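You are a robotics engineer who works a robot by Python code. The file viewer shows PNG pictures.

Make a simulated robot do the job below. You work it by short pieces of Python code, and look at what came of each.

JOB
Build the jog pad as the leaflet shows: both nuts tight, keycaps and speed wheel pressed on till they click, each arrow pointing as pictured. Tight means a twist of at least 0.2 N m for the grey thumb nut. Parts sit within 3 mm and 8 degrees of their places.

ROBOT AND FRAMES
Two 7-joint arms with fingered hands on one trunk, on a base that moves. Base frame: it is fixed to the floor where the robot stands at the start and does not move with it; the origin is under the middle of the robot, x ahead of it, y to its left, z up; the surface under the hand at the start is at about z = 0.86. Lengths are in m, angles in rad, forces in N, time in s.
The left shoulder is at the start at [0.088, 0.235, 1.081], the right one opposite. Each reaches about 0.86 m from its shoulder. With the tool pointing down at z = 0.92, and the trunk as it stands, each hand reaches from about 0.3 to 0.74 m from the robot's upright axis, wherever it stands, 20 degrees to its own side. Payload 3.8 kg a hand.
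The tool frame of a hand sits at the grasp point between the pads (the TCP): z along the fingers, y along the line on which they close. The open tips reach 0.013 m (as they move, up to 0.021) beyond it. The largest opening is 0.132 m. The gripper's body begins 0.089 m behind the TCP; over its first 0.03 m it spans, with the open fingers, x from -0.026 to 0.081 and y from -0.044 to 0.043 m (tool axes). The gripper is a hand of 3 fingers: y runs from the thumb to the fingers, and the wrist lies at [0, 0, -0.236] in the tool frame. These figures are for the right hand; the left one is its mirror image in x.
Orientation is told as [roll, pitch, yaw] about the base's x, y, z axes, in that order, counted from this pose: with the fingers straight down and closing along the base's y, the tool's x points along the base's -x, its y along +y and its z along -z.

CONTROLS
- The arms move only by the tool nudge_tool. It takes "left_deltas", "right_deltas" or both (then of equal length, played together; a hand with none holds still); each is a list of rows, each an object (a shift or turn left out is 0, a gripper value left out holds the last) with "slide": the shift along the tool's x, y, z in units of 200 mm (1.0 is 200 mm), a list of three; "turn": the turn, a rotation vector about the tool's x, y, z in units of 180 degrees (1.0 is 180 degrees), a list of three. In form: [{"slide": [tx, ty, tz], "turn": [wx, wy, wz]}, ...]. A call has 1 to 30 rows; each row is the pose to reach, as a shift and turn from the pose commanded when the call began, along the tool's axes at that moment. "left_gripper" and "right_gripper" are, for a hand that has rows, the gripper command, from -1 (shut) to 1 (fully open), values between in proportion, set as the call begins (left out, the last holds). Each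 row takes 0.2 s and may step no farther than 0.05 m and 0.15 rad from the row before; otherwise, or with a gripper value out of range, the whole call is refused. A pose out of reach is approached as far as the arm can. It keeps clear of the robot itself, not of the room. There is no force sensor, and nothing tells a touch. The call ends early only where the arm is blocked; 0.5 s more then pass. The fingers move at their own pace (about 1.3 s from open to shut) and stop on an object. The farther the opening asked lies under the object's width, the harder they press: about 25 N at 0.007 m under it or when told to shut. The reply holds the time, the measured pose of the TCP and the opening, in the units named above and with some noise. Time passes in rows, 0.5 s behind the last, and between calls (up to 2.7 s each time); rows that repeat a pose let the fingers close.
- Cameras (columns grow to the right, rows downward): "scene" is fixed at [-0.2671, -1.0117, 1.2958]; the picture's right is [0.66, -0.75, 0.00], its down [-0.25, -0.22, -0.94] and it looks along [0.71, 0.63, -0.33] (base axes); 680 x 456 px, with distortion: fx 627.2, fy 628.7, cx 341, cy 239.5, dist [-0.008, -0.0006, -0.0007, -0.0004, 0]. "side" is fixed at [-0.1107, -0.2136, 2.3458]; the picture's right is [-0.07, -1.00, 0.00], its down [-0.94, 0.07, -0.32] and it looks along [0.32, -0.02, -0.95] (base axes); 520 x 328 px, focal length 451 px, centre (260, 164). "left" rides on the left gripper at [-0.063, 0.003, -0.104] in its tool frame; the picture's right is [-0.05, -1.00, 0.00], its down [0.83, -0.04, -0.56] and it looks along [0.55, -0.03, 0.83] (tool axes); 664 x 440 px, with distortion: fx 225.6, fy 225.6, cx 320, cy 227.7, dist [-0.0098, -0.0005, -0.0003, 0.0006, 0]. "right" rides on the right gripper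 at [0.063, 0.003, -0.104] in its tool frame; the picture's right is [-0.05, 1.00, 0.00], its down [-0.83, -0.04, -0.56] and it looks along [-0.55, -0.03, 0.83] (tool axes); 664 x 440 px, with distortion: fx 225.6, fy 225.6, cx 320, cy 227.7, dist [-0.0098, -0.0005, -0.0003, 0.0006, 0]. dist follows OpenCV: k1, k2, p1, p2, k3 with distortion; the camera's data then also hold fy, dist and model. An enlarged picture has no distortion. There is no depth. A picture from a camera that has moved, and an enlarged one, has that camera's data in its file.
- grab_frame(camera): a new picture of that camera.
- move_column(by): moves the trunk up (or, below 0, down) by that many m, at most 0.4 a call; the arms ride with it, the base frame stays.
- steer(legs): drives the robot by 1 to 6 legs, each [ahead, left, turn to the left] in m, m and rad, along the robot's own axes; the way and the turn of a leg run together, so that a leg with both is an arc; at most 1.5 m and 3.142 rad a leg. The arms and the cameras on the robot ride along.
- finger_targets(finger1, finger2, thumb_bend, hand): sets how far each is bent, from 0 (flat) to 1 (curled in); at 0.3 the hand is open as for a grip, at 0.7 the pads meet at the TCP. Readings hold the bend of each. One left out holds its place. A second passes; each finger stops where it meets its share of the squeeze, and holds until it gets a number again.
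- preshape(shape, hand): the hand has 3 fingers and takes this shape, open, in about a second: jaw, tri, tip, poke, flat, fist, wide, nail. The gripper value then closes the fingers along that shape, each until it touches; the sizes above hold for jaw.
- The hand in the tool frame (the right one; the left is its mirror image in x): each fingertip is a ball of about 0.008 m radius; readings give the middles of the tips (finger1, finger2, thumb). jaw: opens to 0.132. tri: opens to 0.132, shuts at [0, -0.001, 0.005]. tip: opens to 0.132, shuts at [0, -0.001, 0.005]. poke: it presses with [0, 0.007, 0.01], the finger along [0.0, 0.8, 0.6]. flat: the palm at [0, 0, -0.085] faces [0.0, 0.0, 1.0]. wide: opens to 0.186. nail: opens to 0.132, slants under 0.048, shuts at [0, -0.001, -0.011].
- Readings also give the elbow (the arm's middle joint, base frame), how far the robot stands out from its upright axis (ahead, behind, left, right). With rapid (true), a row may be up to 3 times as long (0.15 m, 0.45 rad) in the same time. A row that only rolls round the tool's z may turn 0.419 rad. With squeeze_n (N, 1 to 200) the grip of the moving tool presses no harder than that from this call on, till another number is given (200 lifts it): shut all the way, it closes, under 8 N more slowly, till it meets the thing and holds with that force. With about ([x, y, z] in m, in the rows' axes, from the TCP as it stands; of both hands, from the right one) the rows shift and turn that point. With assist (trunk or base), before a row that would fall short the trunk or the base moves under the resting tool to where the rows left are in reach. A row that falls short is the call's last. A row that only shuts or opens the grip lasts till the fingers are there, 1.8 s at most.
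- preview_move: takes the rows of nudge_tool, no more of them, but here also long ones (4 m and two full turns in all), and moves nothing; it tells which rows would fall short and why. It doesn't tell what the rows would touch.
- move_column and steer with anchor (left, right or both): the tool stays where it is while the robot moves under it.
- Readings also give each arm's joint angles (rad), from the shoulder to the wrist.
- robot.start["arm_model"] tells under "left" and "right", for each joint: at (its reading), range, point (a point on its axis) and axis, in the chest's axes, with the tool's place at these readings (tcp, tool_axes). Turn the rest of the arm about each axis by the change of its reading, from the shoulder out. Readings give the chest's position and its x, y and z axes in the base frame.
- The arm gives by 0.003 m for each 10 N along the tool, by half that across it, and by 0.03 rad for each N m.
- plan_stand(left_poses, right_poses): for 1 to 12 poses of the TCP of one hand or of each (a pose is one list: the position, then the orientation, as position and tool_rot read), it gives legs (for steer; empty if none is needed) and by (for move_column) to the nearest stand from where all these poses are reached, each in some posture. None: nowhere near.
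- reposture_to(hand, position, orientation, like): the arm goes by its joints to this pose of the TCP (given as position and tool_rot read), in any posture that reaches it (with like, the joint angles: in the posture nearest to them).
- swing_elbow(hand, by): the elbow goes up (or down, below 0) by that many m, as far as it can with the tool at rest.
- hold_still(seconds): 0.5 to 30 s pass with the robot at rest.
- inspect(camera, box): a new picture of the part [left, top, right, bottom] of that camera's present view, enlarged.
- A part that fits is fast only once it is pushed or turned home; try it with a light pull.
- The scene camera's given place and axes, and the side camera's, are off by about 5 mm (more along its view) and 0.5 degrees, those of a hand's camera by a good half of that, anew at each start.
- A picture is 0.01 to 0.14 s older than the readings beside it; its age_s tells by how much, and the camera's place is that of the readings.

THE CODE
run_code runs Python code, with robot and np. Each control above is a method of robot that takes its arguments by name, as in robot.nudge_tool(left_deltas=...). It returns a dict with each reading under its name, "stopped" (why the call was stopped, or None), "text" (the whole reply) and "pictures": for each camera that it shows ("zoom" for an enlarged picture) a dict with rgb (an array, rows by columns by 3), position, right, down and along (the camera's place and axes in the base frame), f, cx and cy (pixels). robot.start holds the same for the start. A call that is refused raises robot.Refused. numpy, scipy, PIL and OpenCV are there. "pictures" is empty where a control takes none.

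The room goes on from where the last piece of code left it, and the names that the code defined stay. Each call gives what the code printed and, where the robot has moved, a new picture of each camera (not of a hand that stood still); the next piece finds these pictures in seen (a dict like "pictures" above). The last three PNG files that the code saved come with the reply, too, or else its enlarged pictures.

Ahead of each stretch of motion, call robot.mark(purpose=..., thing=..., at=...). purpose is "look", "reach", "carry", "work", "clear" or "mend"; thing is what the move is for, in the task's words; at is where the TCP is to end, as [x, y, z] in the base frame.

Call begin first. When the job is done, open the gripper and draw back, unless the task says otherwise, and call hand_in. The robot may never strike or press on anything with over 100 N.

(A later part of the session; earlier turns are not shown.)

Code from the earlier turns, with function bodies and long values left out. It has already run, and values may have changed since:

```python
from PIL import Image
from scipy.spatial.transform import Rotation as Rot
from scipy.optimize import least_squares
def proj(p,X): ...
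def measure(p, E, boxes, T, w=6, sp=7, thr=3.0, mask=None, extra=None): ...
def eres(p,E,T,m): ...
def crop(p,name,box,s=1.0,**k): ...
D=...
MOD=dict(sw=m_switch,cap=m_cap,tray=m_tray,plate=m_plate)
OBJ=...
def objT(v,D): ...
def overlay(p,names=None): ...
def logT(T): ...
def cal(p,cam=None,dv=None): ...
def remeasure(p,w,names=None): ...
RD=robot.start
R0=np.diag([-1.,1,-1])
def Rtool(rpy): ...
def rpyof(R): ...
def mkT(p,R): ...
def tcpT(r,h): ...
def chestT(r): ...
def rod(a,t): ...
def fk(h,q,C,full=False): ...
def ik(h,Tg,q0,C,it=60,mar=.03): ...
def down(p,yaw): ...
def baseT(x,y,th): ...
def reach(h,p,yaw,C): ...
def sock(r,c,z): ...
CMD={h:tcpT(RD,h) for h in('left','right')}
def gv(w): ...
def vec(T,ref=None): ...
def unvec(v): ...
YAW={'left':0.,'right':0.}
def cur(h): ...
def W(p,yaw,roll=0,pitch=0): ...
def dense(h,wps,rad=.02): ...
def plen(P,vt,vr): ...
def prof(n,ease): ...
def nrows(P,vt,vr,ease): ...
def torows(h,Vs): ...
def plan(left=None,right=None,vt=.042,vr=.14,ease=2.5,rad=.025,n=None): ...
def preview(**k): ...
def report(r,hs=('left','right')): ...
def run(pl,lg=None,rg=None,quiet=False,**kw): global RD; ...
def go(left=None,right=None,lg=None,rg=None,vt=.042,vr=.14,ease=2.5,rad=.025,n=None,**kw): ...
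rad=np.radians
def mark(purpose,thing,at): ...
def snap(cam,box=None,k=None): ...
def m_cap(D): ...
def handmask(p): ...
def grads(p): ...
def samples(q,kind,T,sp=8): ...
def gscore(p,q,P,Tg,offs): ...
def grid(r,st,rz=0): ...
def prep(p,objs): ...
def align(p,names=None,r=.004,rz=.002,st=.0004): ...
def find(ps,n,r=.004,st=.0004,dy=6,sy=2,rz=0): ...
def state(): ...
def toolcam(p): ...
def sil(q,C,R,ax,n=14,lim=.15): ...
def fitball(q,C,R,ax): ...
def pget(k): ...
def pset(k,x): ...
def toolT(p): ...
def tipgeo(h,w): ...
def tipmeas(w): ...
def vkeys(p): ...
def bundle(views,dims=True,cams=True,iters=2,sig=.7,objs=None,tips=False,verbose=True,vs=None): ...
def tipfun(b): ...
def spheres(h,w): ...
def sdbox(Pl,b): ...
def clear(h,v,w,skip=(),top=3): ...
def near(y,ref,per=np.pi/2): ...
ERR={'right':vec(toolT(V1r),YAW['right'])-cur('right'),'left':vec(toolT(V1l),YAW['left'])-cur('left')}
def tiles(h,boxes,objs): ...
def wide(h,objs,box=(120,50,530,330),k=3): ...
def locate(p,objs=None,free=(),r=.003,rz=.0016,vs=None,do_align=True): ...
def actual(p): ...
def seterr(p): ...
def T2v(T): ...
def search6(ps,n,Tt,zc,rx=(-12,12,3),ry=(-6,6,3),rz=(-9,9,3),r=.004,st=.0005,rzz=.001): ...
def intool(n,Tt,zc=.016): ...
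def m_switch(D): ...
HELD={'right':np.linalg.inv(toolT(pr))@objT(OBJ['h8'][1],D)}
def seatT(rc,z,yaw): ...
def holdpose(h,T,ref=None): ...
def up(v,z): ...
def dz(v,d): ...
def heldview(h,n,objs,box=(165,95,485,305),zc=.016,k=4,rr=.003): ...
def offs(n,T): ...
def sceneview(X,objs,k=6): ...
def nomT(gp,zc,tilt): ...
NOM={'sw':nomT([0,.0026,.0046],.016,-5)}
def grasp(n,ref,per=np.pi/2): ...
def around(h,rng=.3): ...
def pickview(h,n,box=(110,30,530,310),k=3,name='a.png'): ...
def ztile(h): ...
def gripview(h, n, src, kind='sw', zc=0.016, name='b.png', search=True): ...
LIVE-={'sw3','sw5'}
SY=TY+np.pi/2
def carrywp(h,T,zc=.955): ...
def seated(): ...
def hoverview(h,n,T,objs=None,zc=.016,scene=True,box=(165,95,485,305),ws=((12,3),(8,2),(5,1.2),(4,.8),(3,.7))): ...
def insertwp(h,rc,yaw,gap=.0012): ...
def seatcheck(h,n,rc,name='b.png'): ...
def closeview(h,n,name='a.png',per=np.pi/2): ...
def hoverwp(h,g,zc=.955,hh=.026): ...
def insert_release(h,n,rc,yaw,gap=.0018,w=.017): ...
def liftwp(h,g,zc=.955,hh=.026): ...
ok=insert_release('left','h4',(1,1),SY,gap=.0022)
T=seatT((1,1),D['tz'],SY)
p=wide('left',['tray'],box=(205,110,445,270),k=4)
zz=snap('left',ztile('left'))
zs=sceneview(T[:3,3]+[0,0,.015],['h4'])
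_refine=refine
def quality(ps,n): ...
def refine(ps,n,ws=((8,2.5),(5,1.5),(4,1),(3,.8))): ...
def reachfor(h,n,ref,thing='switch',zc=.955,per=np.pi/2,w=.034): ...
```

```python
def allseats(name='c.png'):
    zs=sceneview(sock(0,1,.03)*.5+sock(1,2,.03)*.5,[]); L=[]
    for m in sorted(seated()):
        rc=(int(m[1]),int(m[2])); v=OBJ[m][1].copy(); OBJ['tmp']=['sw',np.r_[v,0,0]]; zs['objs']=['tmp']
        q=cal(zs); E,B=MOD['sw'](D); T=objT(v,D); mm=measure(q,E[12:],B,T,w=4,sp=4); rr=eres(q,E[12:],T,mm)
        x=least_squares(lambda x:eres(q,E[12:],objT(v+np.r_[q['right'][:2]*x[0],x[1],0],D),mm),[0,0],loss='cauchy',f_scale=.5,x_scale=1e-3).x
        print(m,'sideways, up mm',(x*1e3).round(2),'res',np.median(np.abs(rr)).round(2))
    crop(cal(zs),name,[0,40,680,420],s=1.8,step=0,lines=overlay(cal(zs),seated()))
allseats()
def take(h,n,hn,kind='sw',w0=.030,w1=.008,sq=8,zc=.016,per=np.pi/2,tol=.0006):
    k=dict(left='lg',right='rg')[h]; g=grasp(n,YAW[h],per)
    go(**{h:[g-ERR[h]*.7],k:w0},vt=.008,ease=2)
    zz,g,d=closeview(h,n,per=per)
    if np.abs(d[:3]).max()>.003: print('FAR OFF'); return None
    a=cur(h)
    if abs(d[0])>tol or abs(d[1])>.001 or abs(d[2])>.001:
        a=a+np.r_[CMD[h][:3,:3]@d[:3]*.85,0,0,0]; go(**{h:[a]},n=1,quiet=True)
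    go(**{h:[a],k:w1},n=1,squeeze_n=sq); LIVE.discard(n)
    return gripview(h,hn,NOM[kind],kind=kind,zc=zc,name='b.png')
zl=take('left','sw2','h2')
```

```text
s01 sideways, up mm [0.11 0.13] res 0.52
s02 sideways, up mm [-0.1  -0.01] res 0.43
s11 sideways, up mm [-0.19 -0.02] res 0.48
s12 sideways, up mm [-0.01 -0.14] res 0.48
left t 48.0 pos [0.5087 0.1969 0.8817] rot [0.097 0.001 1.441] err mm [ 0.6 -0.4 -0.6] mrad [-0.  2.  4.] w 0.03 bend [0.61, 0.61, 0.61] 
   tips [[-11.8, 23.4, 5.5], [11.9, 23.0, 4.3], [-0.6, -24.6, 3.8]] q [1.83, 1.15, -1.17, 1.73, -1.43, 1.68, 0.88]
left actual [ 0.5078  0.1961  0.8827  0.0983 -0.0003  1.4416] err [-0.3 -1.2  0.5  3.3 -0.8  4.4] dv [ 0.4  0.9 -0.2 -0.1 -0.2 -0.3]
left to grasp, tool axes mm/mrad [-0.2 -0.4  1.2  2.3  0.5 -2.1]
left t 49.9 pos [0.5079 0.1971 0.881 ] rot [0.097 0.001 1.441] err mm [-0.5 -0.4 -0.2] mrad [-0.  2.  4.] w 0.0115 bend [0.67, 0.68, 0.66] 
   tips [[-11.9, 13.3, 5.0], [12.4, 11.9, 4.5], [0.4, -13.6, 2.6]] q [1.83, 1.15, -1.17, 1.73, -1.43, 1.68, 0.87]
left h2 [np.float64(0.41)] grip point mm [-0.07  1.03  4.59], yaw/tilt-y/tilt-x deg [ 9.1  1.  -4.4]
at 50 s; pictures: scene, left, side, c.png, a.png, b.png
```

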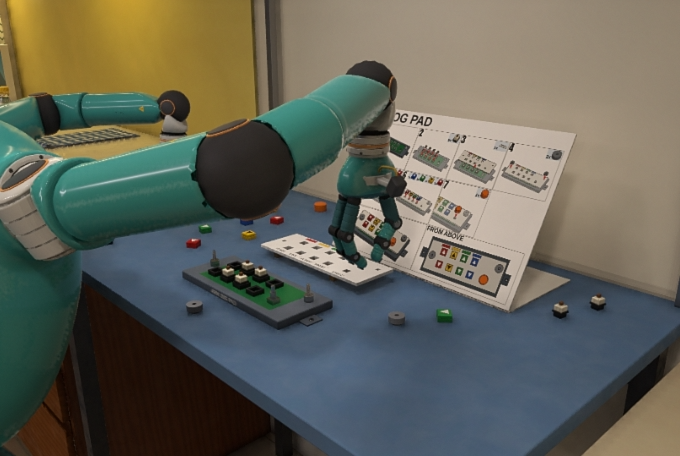

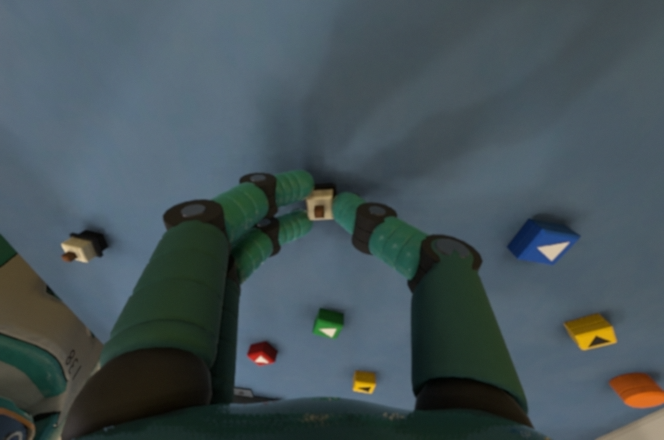

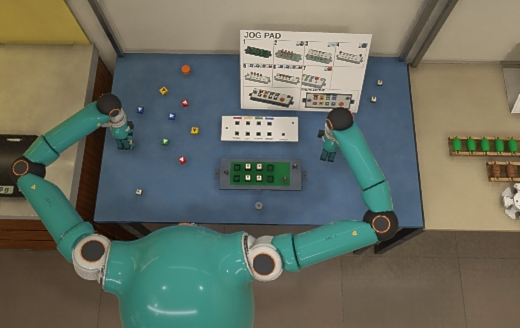

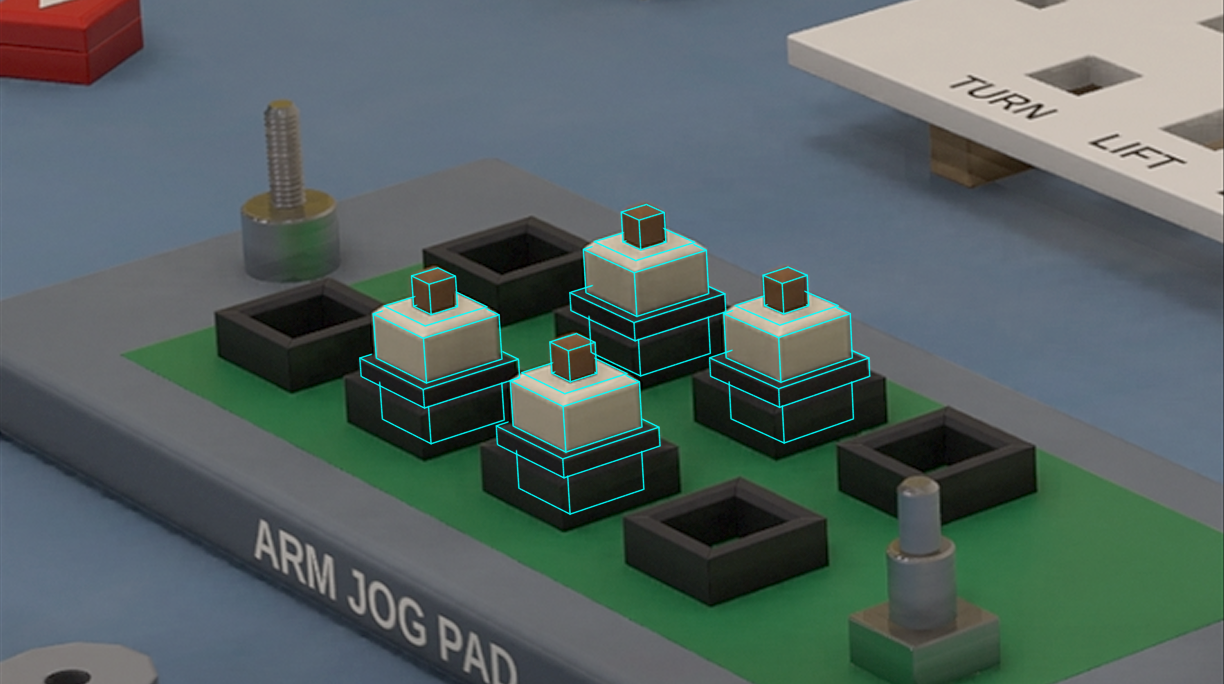

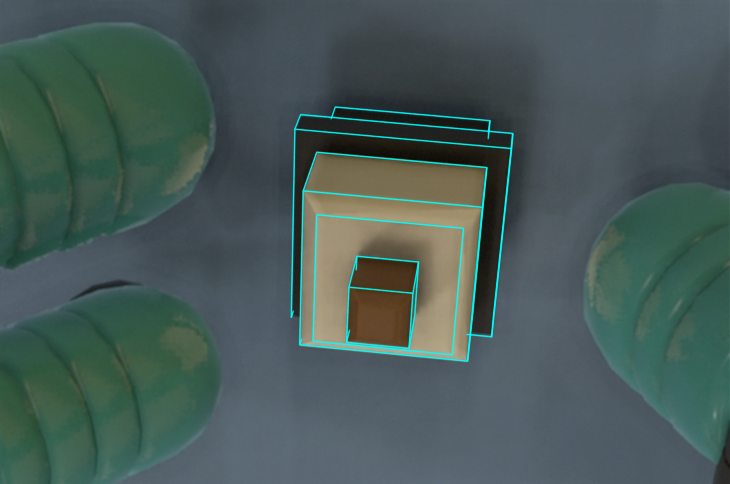

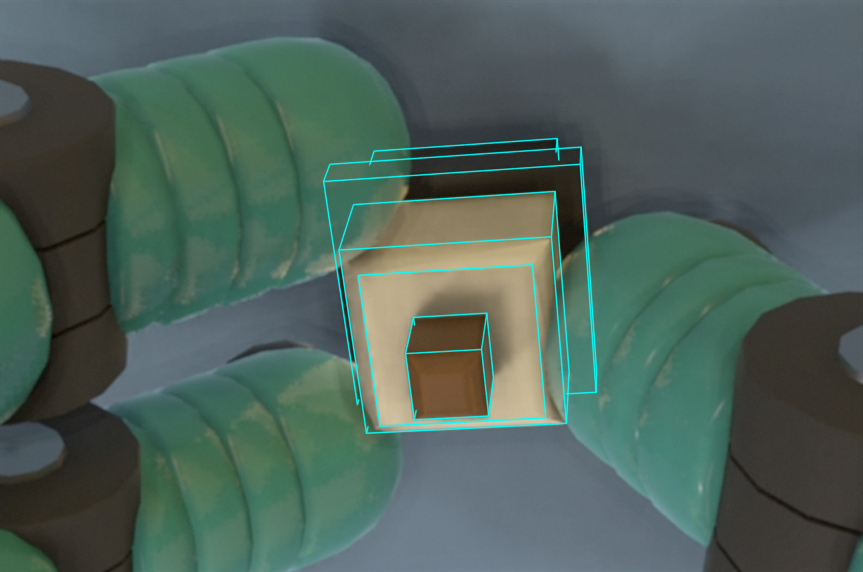

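```python
def bring(h,n,rc,yaw):
    wp=carrywp(h,seatT(rc,D['kz']+.007,yaw)); r=preview(**{h:wp})
    if 'every row' not in r['text']: return None
    mark('carry','switch',wp[-1]); go(**{h:wp},ease=3.5,rad=.035)
    return hoverview(h,n,seatT(rc,D['kz'],yaw))
p,zz=bring('left','h2',(1,0),SY)
```

```text
{'left': 14} every row is in reach
left fingertips at the last pose, as now bent (base frame): [[0.338, -0.154, 0.909], [0.334, -0.178, 0.908], [0.361, -0.172, 0.908]]
left t 53.3 pos [ 0.3472 -0.1694  0.9111] rot [ 0.074 -0.018  1.322] err mm [-0.1 -0.1 -1.3] mrad [-1. -2.  2.] w 0.0098 bend [0.68, 0.68, 0.67] 
   tips [[-12.3, 11.4, 5.3], [12.4, 11.9, 4.5], [0.3, -13.3, 4.0]] q [2.21, 0.21, -1.25, 1.47, -1.37, 1.64, 1.5]
left actual [ 0.3468 -0.1707  0.9125  0.0733 -0.0195  1.3226] err [-0.4 -1.4  0.1 -2.7 -1.4  2.2] dv [ 1.1  0.  -0.3 -1.7  1.5 -1.4]
[np.float64(0.62)] grip point mm [-0.25  0.76  4.5 ], yaw/tilt-y/tilt-x deg [ 8.8 -1.  -4.7]
h2 off mm [ 0.17 -0.8   7.15] deg [ 1.91 -1.03 -0.13]
[np.float64(0.5), np.float64(0.47)] grip point mm [0.07 0.75 5.13], yaw/tilt-y/tilt-x deg [ 8.8 -1.3 -4.7]
h2 off mm [ 0.08 -1.01  6.52] deg [ 2.19 -1.07 -0.15]
at 53 s; pictures: scene, left, side, a.png, b.png
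```

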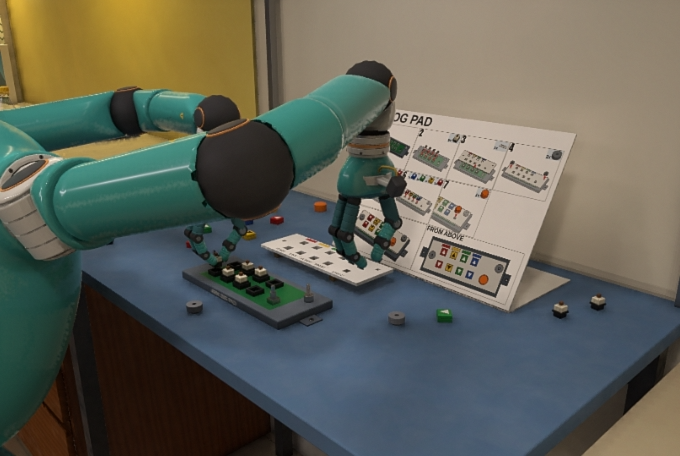

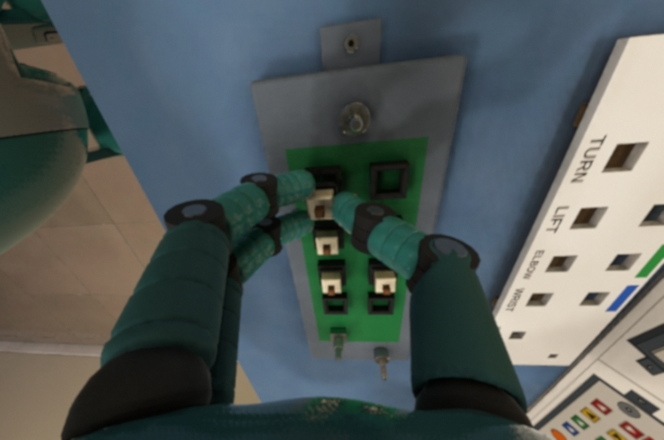

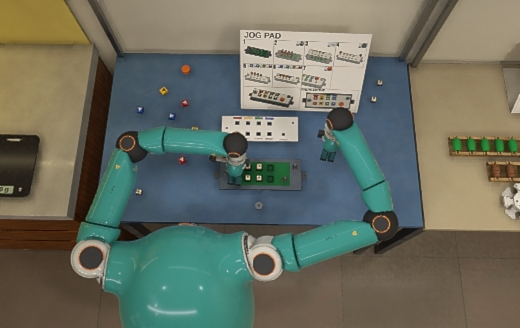

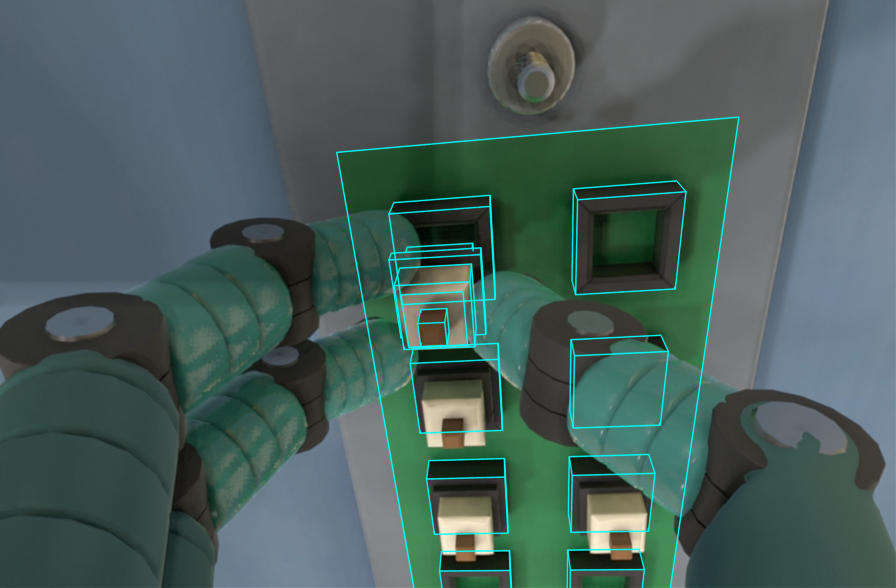

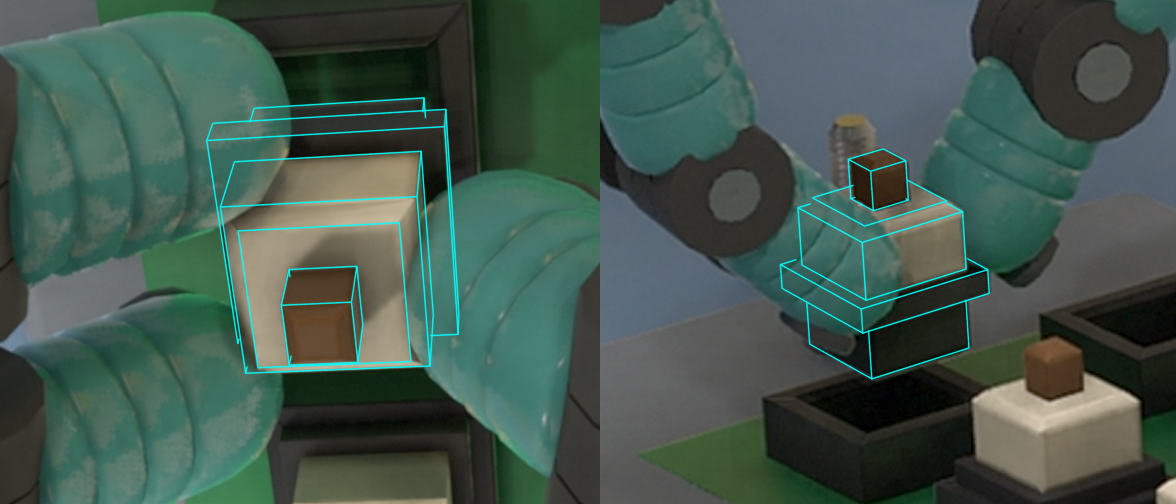

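```python
ok=insert_release('left','h2',(1,0),SY,w=.022); print(ok)
if ok:
    g=grasp('sw1',rad(85)); preview(left=hoverwp('left',g)+[g])
    pl_=reachfor('left','sw1',rad(85))
```

```text
left t 54.7 pos [ 0.3481 -0.1676  0.8989] rot [0.087 0.019 1.319] err mm [ 0.5 -0.1 -0.9] mrad [ 5.  1. -4.] w 0.0098 bend [0.68, 0.68, 0.67] 
   tips [[-12.3, 11.4, 5.3], [12.4, 11.9, 4.5], [0.3, -13.3, 4.0]] q [2.17, 0.23, -1.25, 1.5, -1.39, 1.6, 1.5]
left actual [ 0.3478 -0.1686  0.8998  0.0889  0.0165  1.3231] err [ 0.2 -1.1 -0.1  4.  -7.  -0. ] dv [ 0.1 -0.3  2.   1.2 -0.6 -0.6]
[np.float64(0.81)] grip point mm [-0.09  0.84  4.63], yaw/tilt-y/tilt-x deg [ 9.3 -0.4 -5.3]
h2 off mm [0.64 0.4  2.19] deg [-0.57 -0.11  0.42]
left t 55.9 pos [ 0.3482 -0.1675  0.8989] rot [0.088 0.017 1.323] err mm [ 0.6 -0.  -0.9] mrad [ 7.  1. -0.] w 0.0219 bend [0.64, 0.63, 0.63] 
   tips [[-11.4, 18.5, 5.4], [12.0, 20.9, 6.2], [0.7, -19.4, 3.5]] q [2.17, 0.23, -1.25, 1.5, -1.39, 1.61, 1.5]
left actual [ 0.348  -0.1684  0.8999  0.0877  0.0155  1.3237] err [ 0.4 -1.   0.1  2.7 -8.   0.6] dv [ 0.1 -0.3  1.9  1.  -0.3 -0.5]
[np.float64(0.53)]
h2 off mm [0.38 0.1  0.13] deg [-0.31 -0.28  0.41]
True
{'left': 13} every row is in reach
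left fingertips at the last pose, as now bent (base frame): [[0.313, 0.18, 0.878], [0.304, 0.157, 0.877], [0.346, 0.157, 0.875]]
sw1 yaw 73.6 clear [(4.0, 'table'), (8.5, 'sw1/F'), (128.6, 're2/T')]
{'left': 12} every row is in reach
left fingertips at the last pose, as now bent (base frame): [[0.313, 0.18, 0.904], [0.304, 0.157, 0.903], [0.346, 0.157, 0.901]]
left t 58.9 pos [0.3258 0.1623 0.9078] rot [0.097 0.001 1.286] err mm [-0.4 -0.7  0.3] mrad [-1.  1.  2.] w 0.0226 bend [0.64, 0.63, 0.63] 
   tips [[-11.4, 18.5, 5.4], [12.0, 20.9, 6.2], [0.7, -19.4, 3.5]] q [1.81, 1.25, -1.01, 2.4, -1.27, 1.67, 1.31]
left actual [0.3255 0.1619 0.9079 0.0971 0.0014 1.2882] err [-0.7 -1.2  0.4  1.1  1.4  4.1] dv [-0.2  0.3  0.1 -0.5 -0.2 -0.4]
  fit sw1 (187, 201, np.float64(0.39)) align (array([-0.0002, -0.0002,  0.0004]), np.float64(1.935434417364523))
at 59 s; pictures: scene, left, side, b.png, a.png
```

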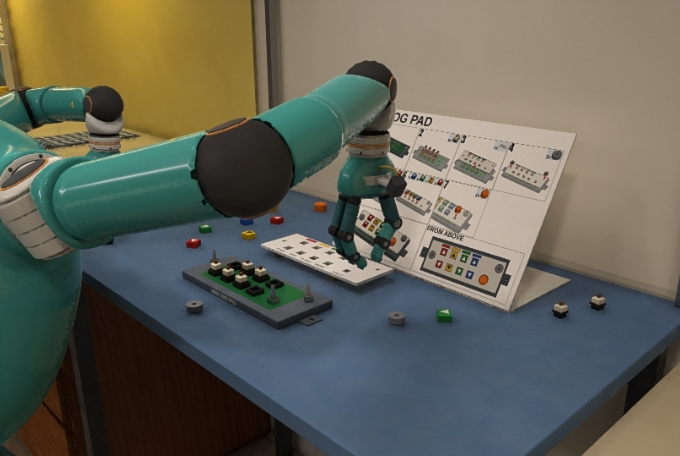

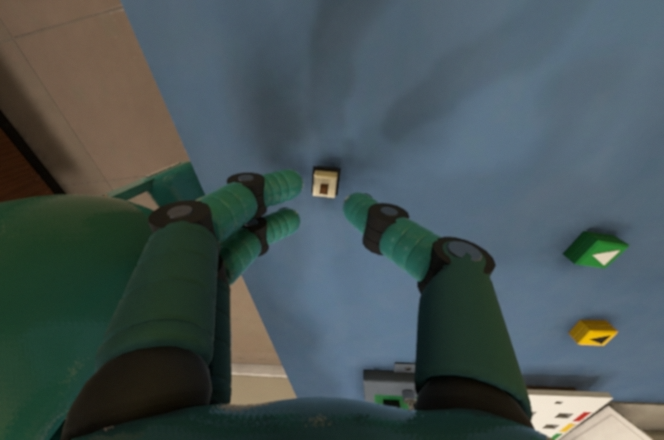

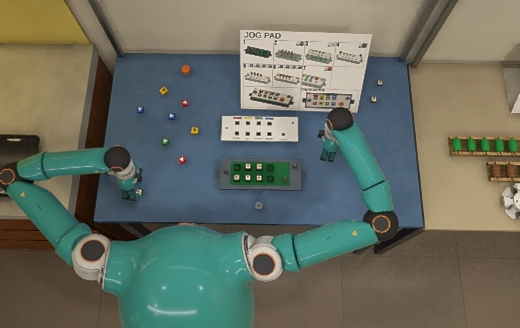

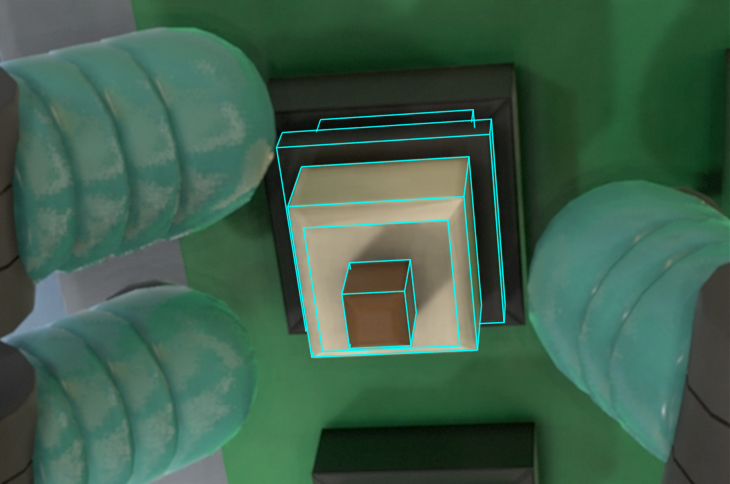

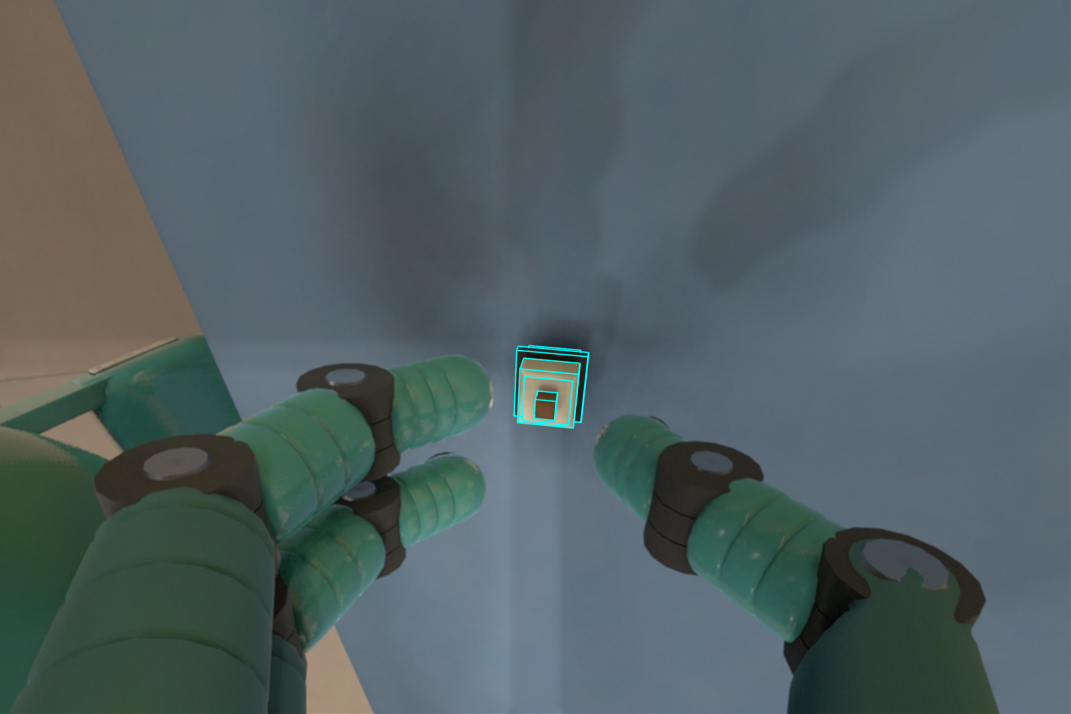

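```python
zl=take('left','sw1','h1')
import shutil; shutil.copy('b.png','c.png')
e=Rot.from_matrix(R0@HELD['left'][:3,:3]).as_euler('zyx',degrees=True)
if abs(e[0])<12 and RD['left_gripper_width']>.007: p,zz=bring('left','h1',(0,0),SY)
```

```text
left t 60.1 pos [0.3298 0.1644 0.8812] rot [0.096 0.001 1.28 ] err mm [ 3.1  0.5 -0.1] mrad [-2.  1. -1.] w 0.0307 bend [0.61, 0.61, 0.61] 
   tips [[-11.9, 22.8, 5.1], [10.9, 23.2, 4.6], [0.3, -24.3, 3.3]] q [1.78, 1.25, -1.07, 2.41, -1.35, 1.63, 1.29]
left actual [0.3274 0.1636 0.8811 0.0964 0.0003 1.2834] err [ 0.7 -0.3 -0.2  1.2  1.3  2.2] dv [ 0.9  0.5 -0.   0.1  1.3 -1.6]
left to grasp, tool axes mm/mrad [ 0.8  1.  -0.3  0.5 -0.2 -0.7]
left t 62.0 pos [0.3262 0.1636 0.8812] rot [0.097 0.001 1.28 ] err mm [ 0.5  0.2 -0.4] mrad [-1.  2. -1.] w 0.013 bend [0.67, 0.68, 0.66] 
   tips [[-11.7, 12.5, 4.5], [11.6, 12.2, 3.5], [0.1, -13.6, 3.2]] q [1.78, 1.25, -1.07, 2.42, -1.34, 1.63, 1.3]
left h1 [np.float64(0.49)] grip point mm [-0.66  1.04  4.83], yaw/tilt-y/tilt-x deg [ 2.1  0.4 -4.1]
{'left': 13} every row is in reach
left fingertips at the last pose, as now bent (base frame): [[0.377, -0.16, 0.91], [0.375, -0.184, 0.909], [0.401, -0.175, 0.909]]
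left t 65.2 pos [ 0.3869 -0.1719  0.9144] rot [ 0.074 -0.007  1.443] err mm [-0.3  1.4  1.7] mrad [1. 3. 1.] w 0.0107 bend [0.67, 0.68, 0.67] 
   tips [[-11.7, 12.5, 4.5], [13.0, 12.7, 5.2], [0.1, -13.6, 3.2]] q [2.22, 0.21, -1.26, 1.35, -1.38, 1.65, 1.49]
left actual [ 0.3863 -0.1742  0.9148  0.0741 -0.0107  1.4429] err [-0.9 -0.9  2.1  3.3 -4.1  1.4] dv [ 0.4 -0.3  0.3 -0.6  0.4 -1.2]
[np.float64(0.59)] grip point mm [-0.93  0.77  4.81], yaw/tilt-y/tilt-x deg [ 1.9 -1.7 -4.8]
h1 off mm [-0.37 -0.01  9.15] deg [ 2.24 -0.82 -0.18]
[np.float64(0.47), np.float64(0.33)] grip point mm [-0.56  0.77  5.57], yaw/tilt-y/tilt-x deg [ 1.7 -1.9 -4.8]
h1 off mm [-0.47 -0.31  8.39] deg [ 2.47 -0.82 -0.35]
at 65 s; pictures: scene, left, side, c.png, a.png, b.png
```

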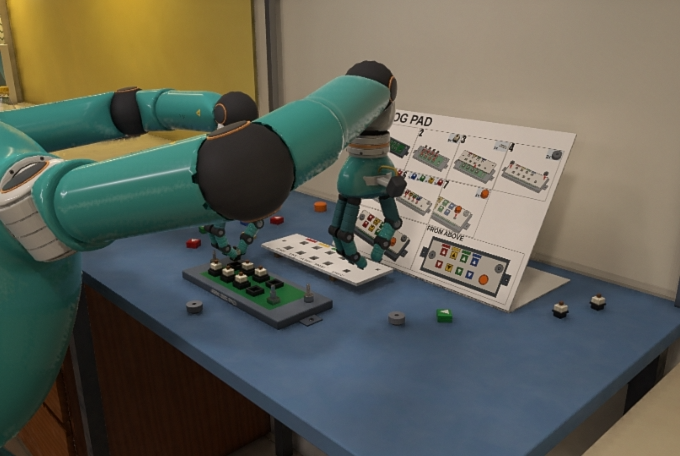

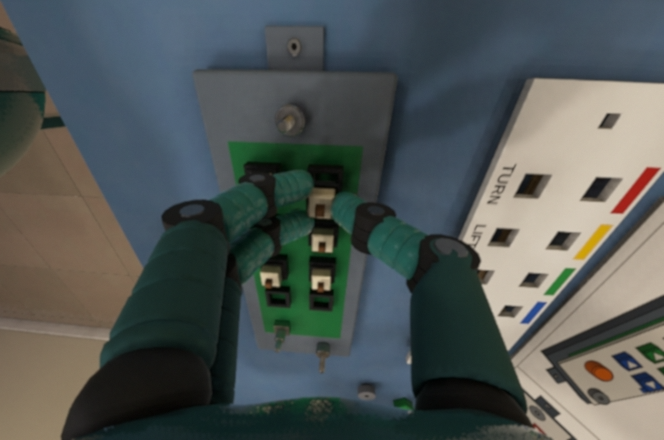

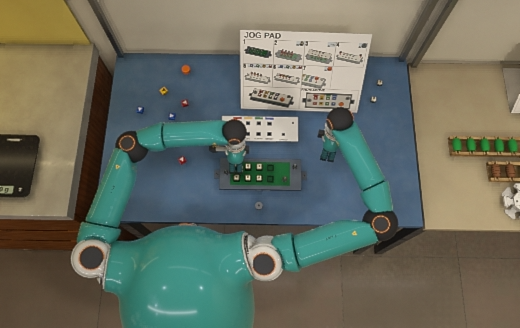

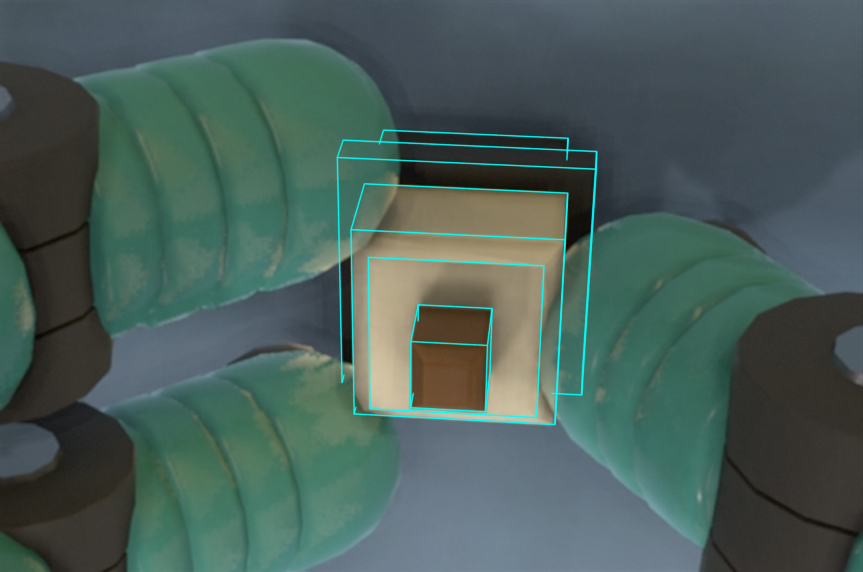

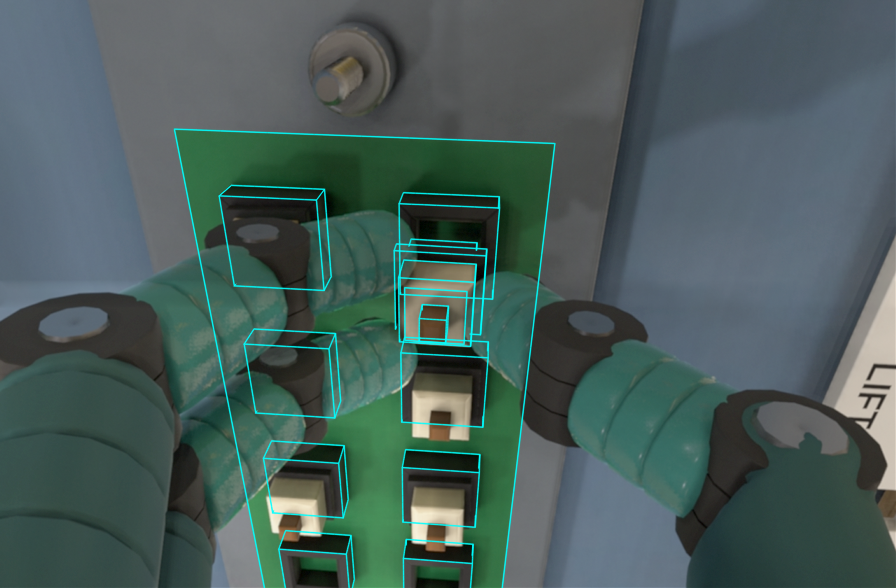

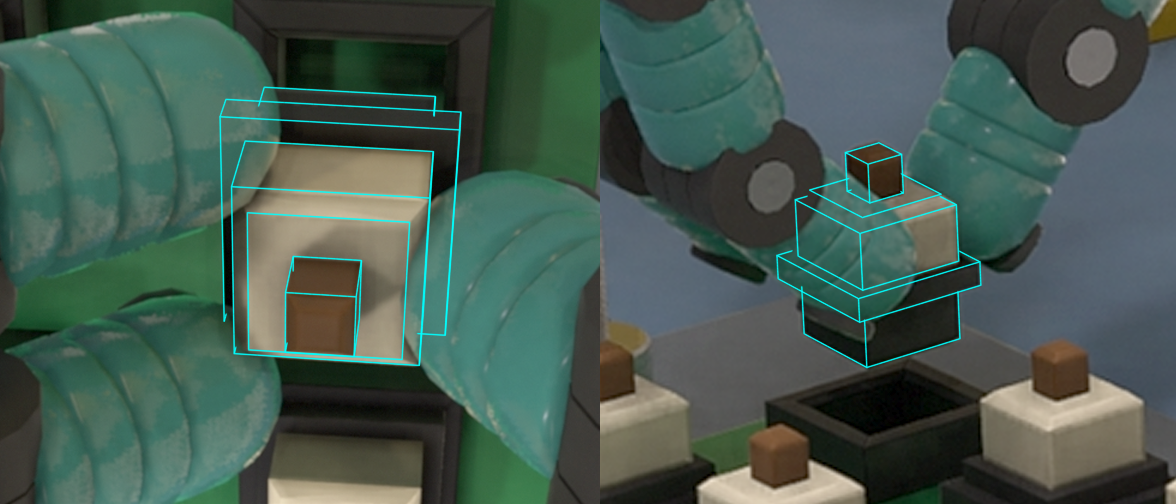

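```python
ERR['left'][2]*=.3; print(clear('left',insertwp('left',(0,0),SY,.0018)[-1]+ERR['left'],.02))
ok=insert_release('left','h1',(0,0),SY,w=.021); print(ok)
CHB=chestT(RD)
for st in[(-.04,-.42,.25),(-.04,-.42,.35),(-.035,-.38,.35),(-.04,-.45,.2)]:
    C=baseT(*st)@CHB; o=[]
    for h,X,y in(('right',[*OBJ['sw7'][1][:2],.882],1.24),('right',[*OBJ['sw6'][1][:2],.882],1.29),('right',sock(1,3,.04),SY),('right',[.523,-.261,.885],SY),('right',[.523,-.261,.95],SY),('right',[.358,-.25,.9],SY),('right',[.372,-.369,.91],2.3),('left',[.249,-.236,.875],0),('left',[.369,-.134,.91],0),('left',[.523,-.261,.885],SY)):
        q=RD[h+'_joint angles']; T0=fk(h,q,C)
        for t in np.linspace(.2,1,5): q,e=ik(h,down(T0[:3,3]*(1-t)+np.array(X)*t,rpyof(T0[:3,:3])[2]*(1-t)+y*t),q,C,it=60)
        o.append((round(q[3],2),round(q[1],2),round(e,3)))
    print(st,[tuple(map(float,a)) for a in o])
```

```text
[(4.0, 'tray/T'), (5.0, 's10/F'), (13.2, 's01/F')]
left t 66.6 pos [ 0.3881 -0.1728  0.8991] rot [0.08  0.036 1.451] err mm [ 0.2 -0.7 -0.6] mrad [2. 0. 3.] w 0.0109 bend [0.67, 0.68, 0.67] 
   tips [[-12.6, 12.4, 5.0], [13.0, 12.7, 5.2], [0.1, -13.6, 3.2]] q [2.17, 0.24, -1.26, 1.39, -1.4, 1.59, 1.5]
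left actual [ 0.3875 -0.1736  0.9004  0.0778  0.0351  1.453 ] err [-0.5 -1.5  0.7 -1.8 -2.9  5.2] dv [ 0.5 -0.1  0.9  1.4  0.2  0.2]
[np.float64(0.55)] grip point mm [-1.09  1.11  4.79], yaw/tilt-y/tilt-x deg [ 1.6 -1.7 -5. ]
h1 off mm [ 0.38 -0.16  2.65] deg [-0.4  -0.49  0.15]
left t 67.6 pos [ 0.3882 -0.1729  0.8991] rot [0.077 0.039 1.452] err mm [ 0.3 -0.8 -0.6] mrad [-1. -2.  4.] w 0.0203 bend [0.64, 0.64, 0.64] 
   tips [[-12.2, 17.7, 4.5], [11.9, 17.9, 4.8], [0.4, -17.4, 3.5]] q [2.17, 0.24, -1.26, 1.39, -1.4, 1.59, 1.5]
left actual [ 0.3876 -0.1738  0.9004  0.0774  0.0356  1.4536] err [-0.3 -1.7  0.6 -2.3 -2.5  5.8] dv [ 0.5 -0.2  1.   1.3  0.7 -0. ]
[np.float64(0.62)]
h1 off mm [ 0.35 -0.01  0.39] deg [-0.56 -0.36  0.01]
True
(-0.04, -0.42, 0.25) [(0.81, 2.54, 0.02), (1.18, 2.43, 0.0), (2.0, 2.54, 0.228), (1.61, 2.54, 0.268), (1.52, 2.54, 0.277), (2.01, 2.54, 0.223), (1.99, 2.54, 0.121), (2.43, 1.06, 0.0), (1.98, 1.22, 0.0), (1.2, 0.61, 0.0)]
(-0.04, -0.42, 0.35) [(0.76, 2.47, 0.0), (1.31, 2.25, 0.0), (2.01, 2.54, 0.181), (1.71, 2.54, 0.172), (1.57, 2.54, 0.191), (1.92, 2.54, 0.219), (2.03, 2.54, 0.069), (2.34, 0.94, 0.0), (1.88, 1.06, 0.0), (1.03, 0.44, 0.0)]
(-0.035, -0.38, 0.35) [(0.74, 2.42, 0.0), (1.31, 2.18, 0.0), (2.08, 2.54, 0.133), (1.62, 2.54, 0.163), (1.53, 2.54, 0.173), (1.98, 2.54, 0.17), (2.1, 2.54, 0.018), (2.32, 0.81, 0.0), (1.91, 0.98, 0.0), (1.0, 0.36, 0.0)]
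(-0.04, -0.45, 0.2) [(0.98, 2.54, 0.043), (1.15, 2.54, 0.004), (1.97, 2.54, 0.286), (1.61, 2.54, 0.335), (1.53, 2.54, 0.34), (1.9, 2.54, 0.325), (1.95, 2.54, 0.184), (2.48, 1.14, 0.0), (2.01, 1.37, 0.0), (1.31, 0.76, 0.0)]
at 68 s; pictures: scene, left, side, a.png, b.png
```

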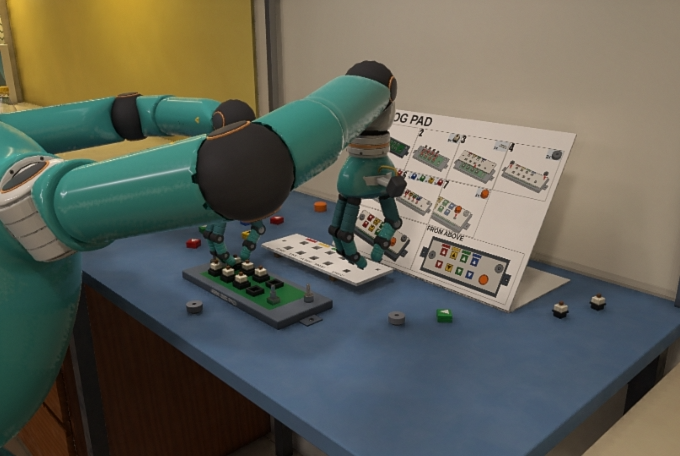

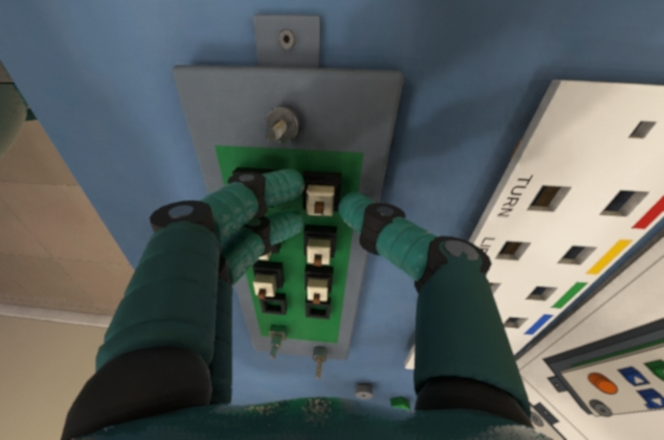

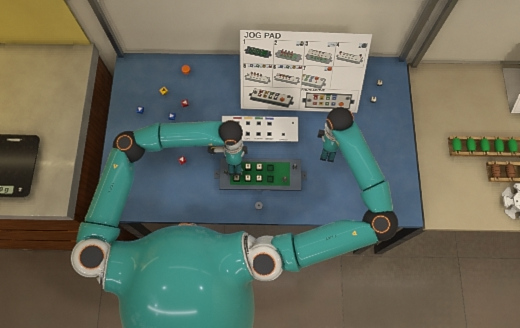

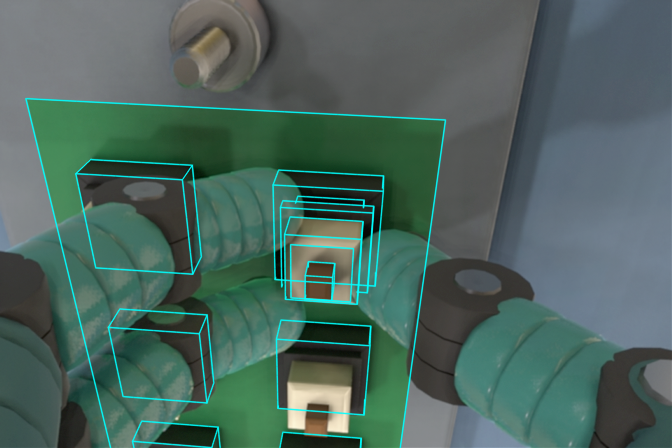

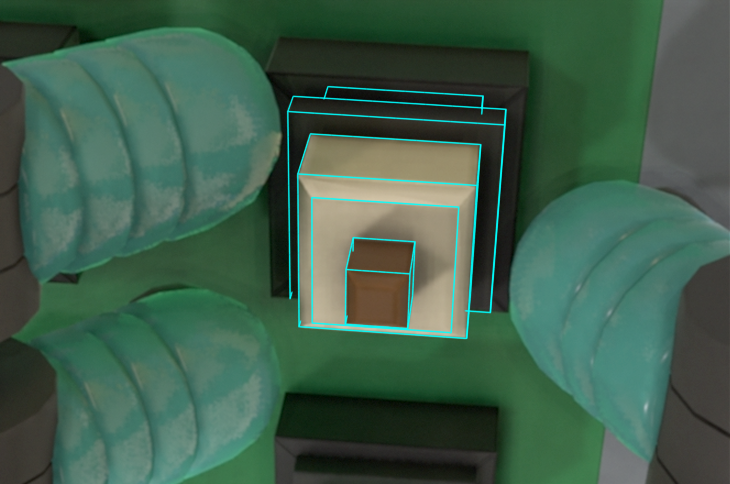

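```python
def solve(h,X,y,C,q0=None,roll=0):
    q=RD[h+'_joint angles'] if q0 is None else q0; T0=fk(h,q,C); y0=rpyof(T0[:3,:3])[2]; y0=near(y0,y,2*np.pi)
    for t in np.linspace(.25,1,4): q,e=ik(h,mkT(T0[:3,3]*(1-t)+np.array(X)*t,Rtool([roll*t,0,y0*(1-t)+y*t])),q,C,it=25 if t<1 else 100,mar=.06)
    return q,e
T_=[([*OBJ['sw7'][1][:2],.882],1.24),([*OBJ['sw7'][1][:2],.94],1.24),(sock(1,3,.04),SY),(sock(0,3,.04),SY),(sock(0,3,.09),SY)]
for by in(-.22,-.26,-.30,-.34):
    for th in(.4,.5,.6,.7):
        C=baseT(.093*by,by,th)@CHB; o=[solve('right',X,y,C,roll=.096) for X,y in T_]
        print(by,th,[(float(q[1].round(2)),float(q[3].round(2)),float(e.round(3))) for q,e in o])
print('mirrored posture')
qm=np.array([1.97,.96,-1.15,1.55,-1.45,1.7,-.5]); print(vec(fk('right',qm,CHB)),vec(fk('left',qm,CHB)))
for st in[(-.04,-.42,.25),(-.035,-.38,.3),(-.03,-.34,.35)]:
    C=baseT(*st)@CHB; o=[solve('right',X,y,C,qm,roll=.096) for X,y in T_]; print(st,[(float(q[1].round(2)),float(q[3].round(2)),float(e.round(3))) for q,e in o])
```

```text
-0.22 0.4 [(2.44, 0.34, 0.027), (2.42, 0.13, 0.046), (2.27, 2.39, 0.0), (2.25, 2.27, 0.0), (2.23, 2.22, 0.0)]
-0.22 0.5 [(2.3, 0.38, 0.02), (2.26, 0.34, 0.035), (2.12, 2.45, 0.005), (2.1, 2.36, 0.0), (2.08, 2.3, 0.0)]
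-0.22 0.6 [(2.16, 0.41, 0.015), (2.16, 0.22, 0.017), (2.0, 2.45, 0.023), (1.93, 2.44, 0.0), (1.93, 2.38, 0.0)]
-0.22 0.7 [(1.73, 0.18, 0.003), (1.87, 0.29, 0.009), (1.87, 2.45, 0.041), (1.79, 2.45, 0.013), (1.76, 2.45, 0.001)]
-0.26 0.4 [(2.5, 0.33, 0.016), (2.43, 0.47, 0.023), (2.41, 2.3, 0.0), (2.39, 2.19, 0.0), (2.37, 2.14, 0.0)]
-0.26 0.5 [(2.36, 0.37, 0.008), (2.32, 0.37, 0.031), (2.27, 2.39, 0.0), (2.25, 2.28, 0.0), (2.23, 2.23, 0.0)]
-0.26 0.6 [(2.22, 0.4, 0.002), (2.2, 0.21, 0.004), (2.13, 2.45, 0.004), (2.09, 2.36, 0.0), (2.08, 2.31, 0.0)]
-0.26 0.7 [(1.87, 0.56, 0.0), (1.99, 0.32, 0.0), (2.01, 2.45, 0.023), (1.93, 2.45, 0.0), (1.92, 2.39, 0.0)]
-0.3 0.4 [(2.51, 0.32, 0.007), (2.48, 0.39, 0.019), (2.51, 2.2, 0.014), (2.51, 2.09, 0.002), (2.5, 2.04, 0.0)]
-0.3 0.5 [(2.28, 0.46, 0.0), (2.34, 0.21, 0.0), (2.42, 2.29, 0.0), (2.38, 2.18, 0.0), (2.36, 2.13, 0.0)]
-0.3 0.6 [(2.05, 0.64, 0.0), (2.04, 0.55, 0.0), (2.28, 2.38, 0.0), (2.24, 2.27, 0.0), (2.22, 2.22, 0.0)]
-0.3 0.7 [(1.82, 0.75, 0.0), (1.82, 0.66, 0.0), (2.13, 2.45, 0.002), (2.08, 2.36, 0.0), (2.07, 2.31, 0.0)]
-0.34 0.4 [(2.51, 0.37, 0.0), (2.51, 0.22, 0.003), (2.51, 2.12, 0.064), (2.51, 2.02, 0.055), (2.51, 1.97, 0.048)]
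-0.34 0.5 [(2.22, 0.65, 0.0), (2.22, 0.55, 0.0), (2.51, 2.18, 0.014), (2.51, 2.07, 0.0), (2.49, 2.03, 0.0)]
-0.34 0.6 [(2.02, 0.79, 0.0), (2.01, 0.72, 0.0), (2.41, 2.27, 0.0), (2.37, 2.17, 0.0), (2.35, 2.12, 0.0)]
-0.34 0.7 [(1.81, 0.88, 0.0), (1.81, 0.82, 0.0), (2.27, 2.35, 0.0), (2.22, 2.26, 0.0), (2.2, 2.21, 0.0)]
mirrored posture
[ 0.5508 -0.1206  0.9297 -0.0382 -0.0098  3.1193] [ 0.5509  0.1203  0.9298 -0.0382  0.0096  0.0221]
(-0.04, -0.42, 0.25) [(1.16, 0.68, 0.0), (1.14, 0.59, 0.0), (0.65, 1.81, 0.0), (0.67, 1.71, 0.0), (0.69, 1.67, 0.0)]
(-0.035, -0.38, 0.3) [(1.32, 0.74, 0.0), (1.3, 0.67, 0.0), (0.83, 2.01, 0.0), (0.86, 1.91, 0.0), (0.88, 1.87, 0.0)]
(-0.03, -0.34, 0.35) [(1.45, 0.75, 0.0), (1.44, 0.67, 0.0), (1.01, 2.19, 0.0), (1.05, 2.09, 0.0), (1.07, 2.05, 0.0)]
at 68 s; pictures: none, as the robot has not moved
```

```python
def ring(q,R,z,a0=-100,a1=100,c=(0,0)):
    t=rad(np.arange(a0,a1+1,4)); P=np.stack([c[0]+R*np.cos(t),c[1]+R*np.sin(t),np.full(len(t),z)],1); ok=((P-q['position'])@q['along'])>.03; u=proj(q,P)
    return [(u[i],u[i+1]) for i in range(len(u)-1) if ok[i] and ok[i+1]]
for cam,box,nm in(('scene',[0,170,340,456],'a.png'),('right',[400,110,664,440],'b.png'),('left',[0,0,300,330],'c.png')):
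    z=snap(cam,box); q=cal(z); H_,W_=z['rgb'].shape[:2]
    crop(q,nm,[0,0,W_,H_],s=1.5,step=0,lines=ring(q,.15,.86)+ring(q,.18,.86)+ring(q,.21,.86))
```

```text
at 68 s; pictures: a.png, b.png, c.png
```

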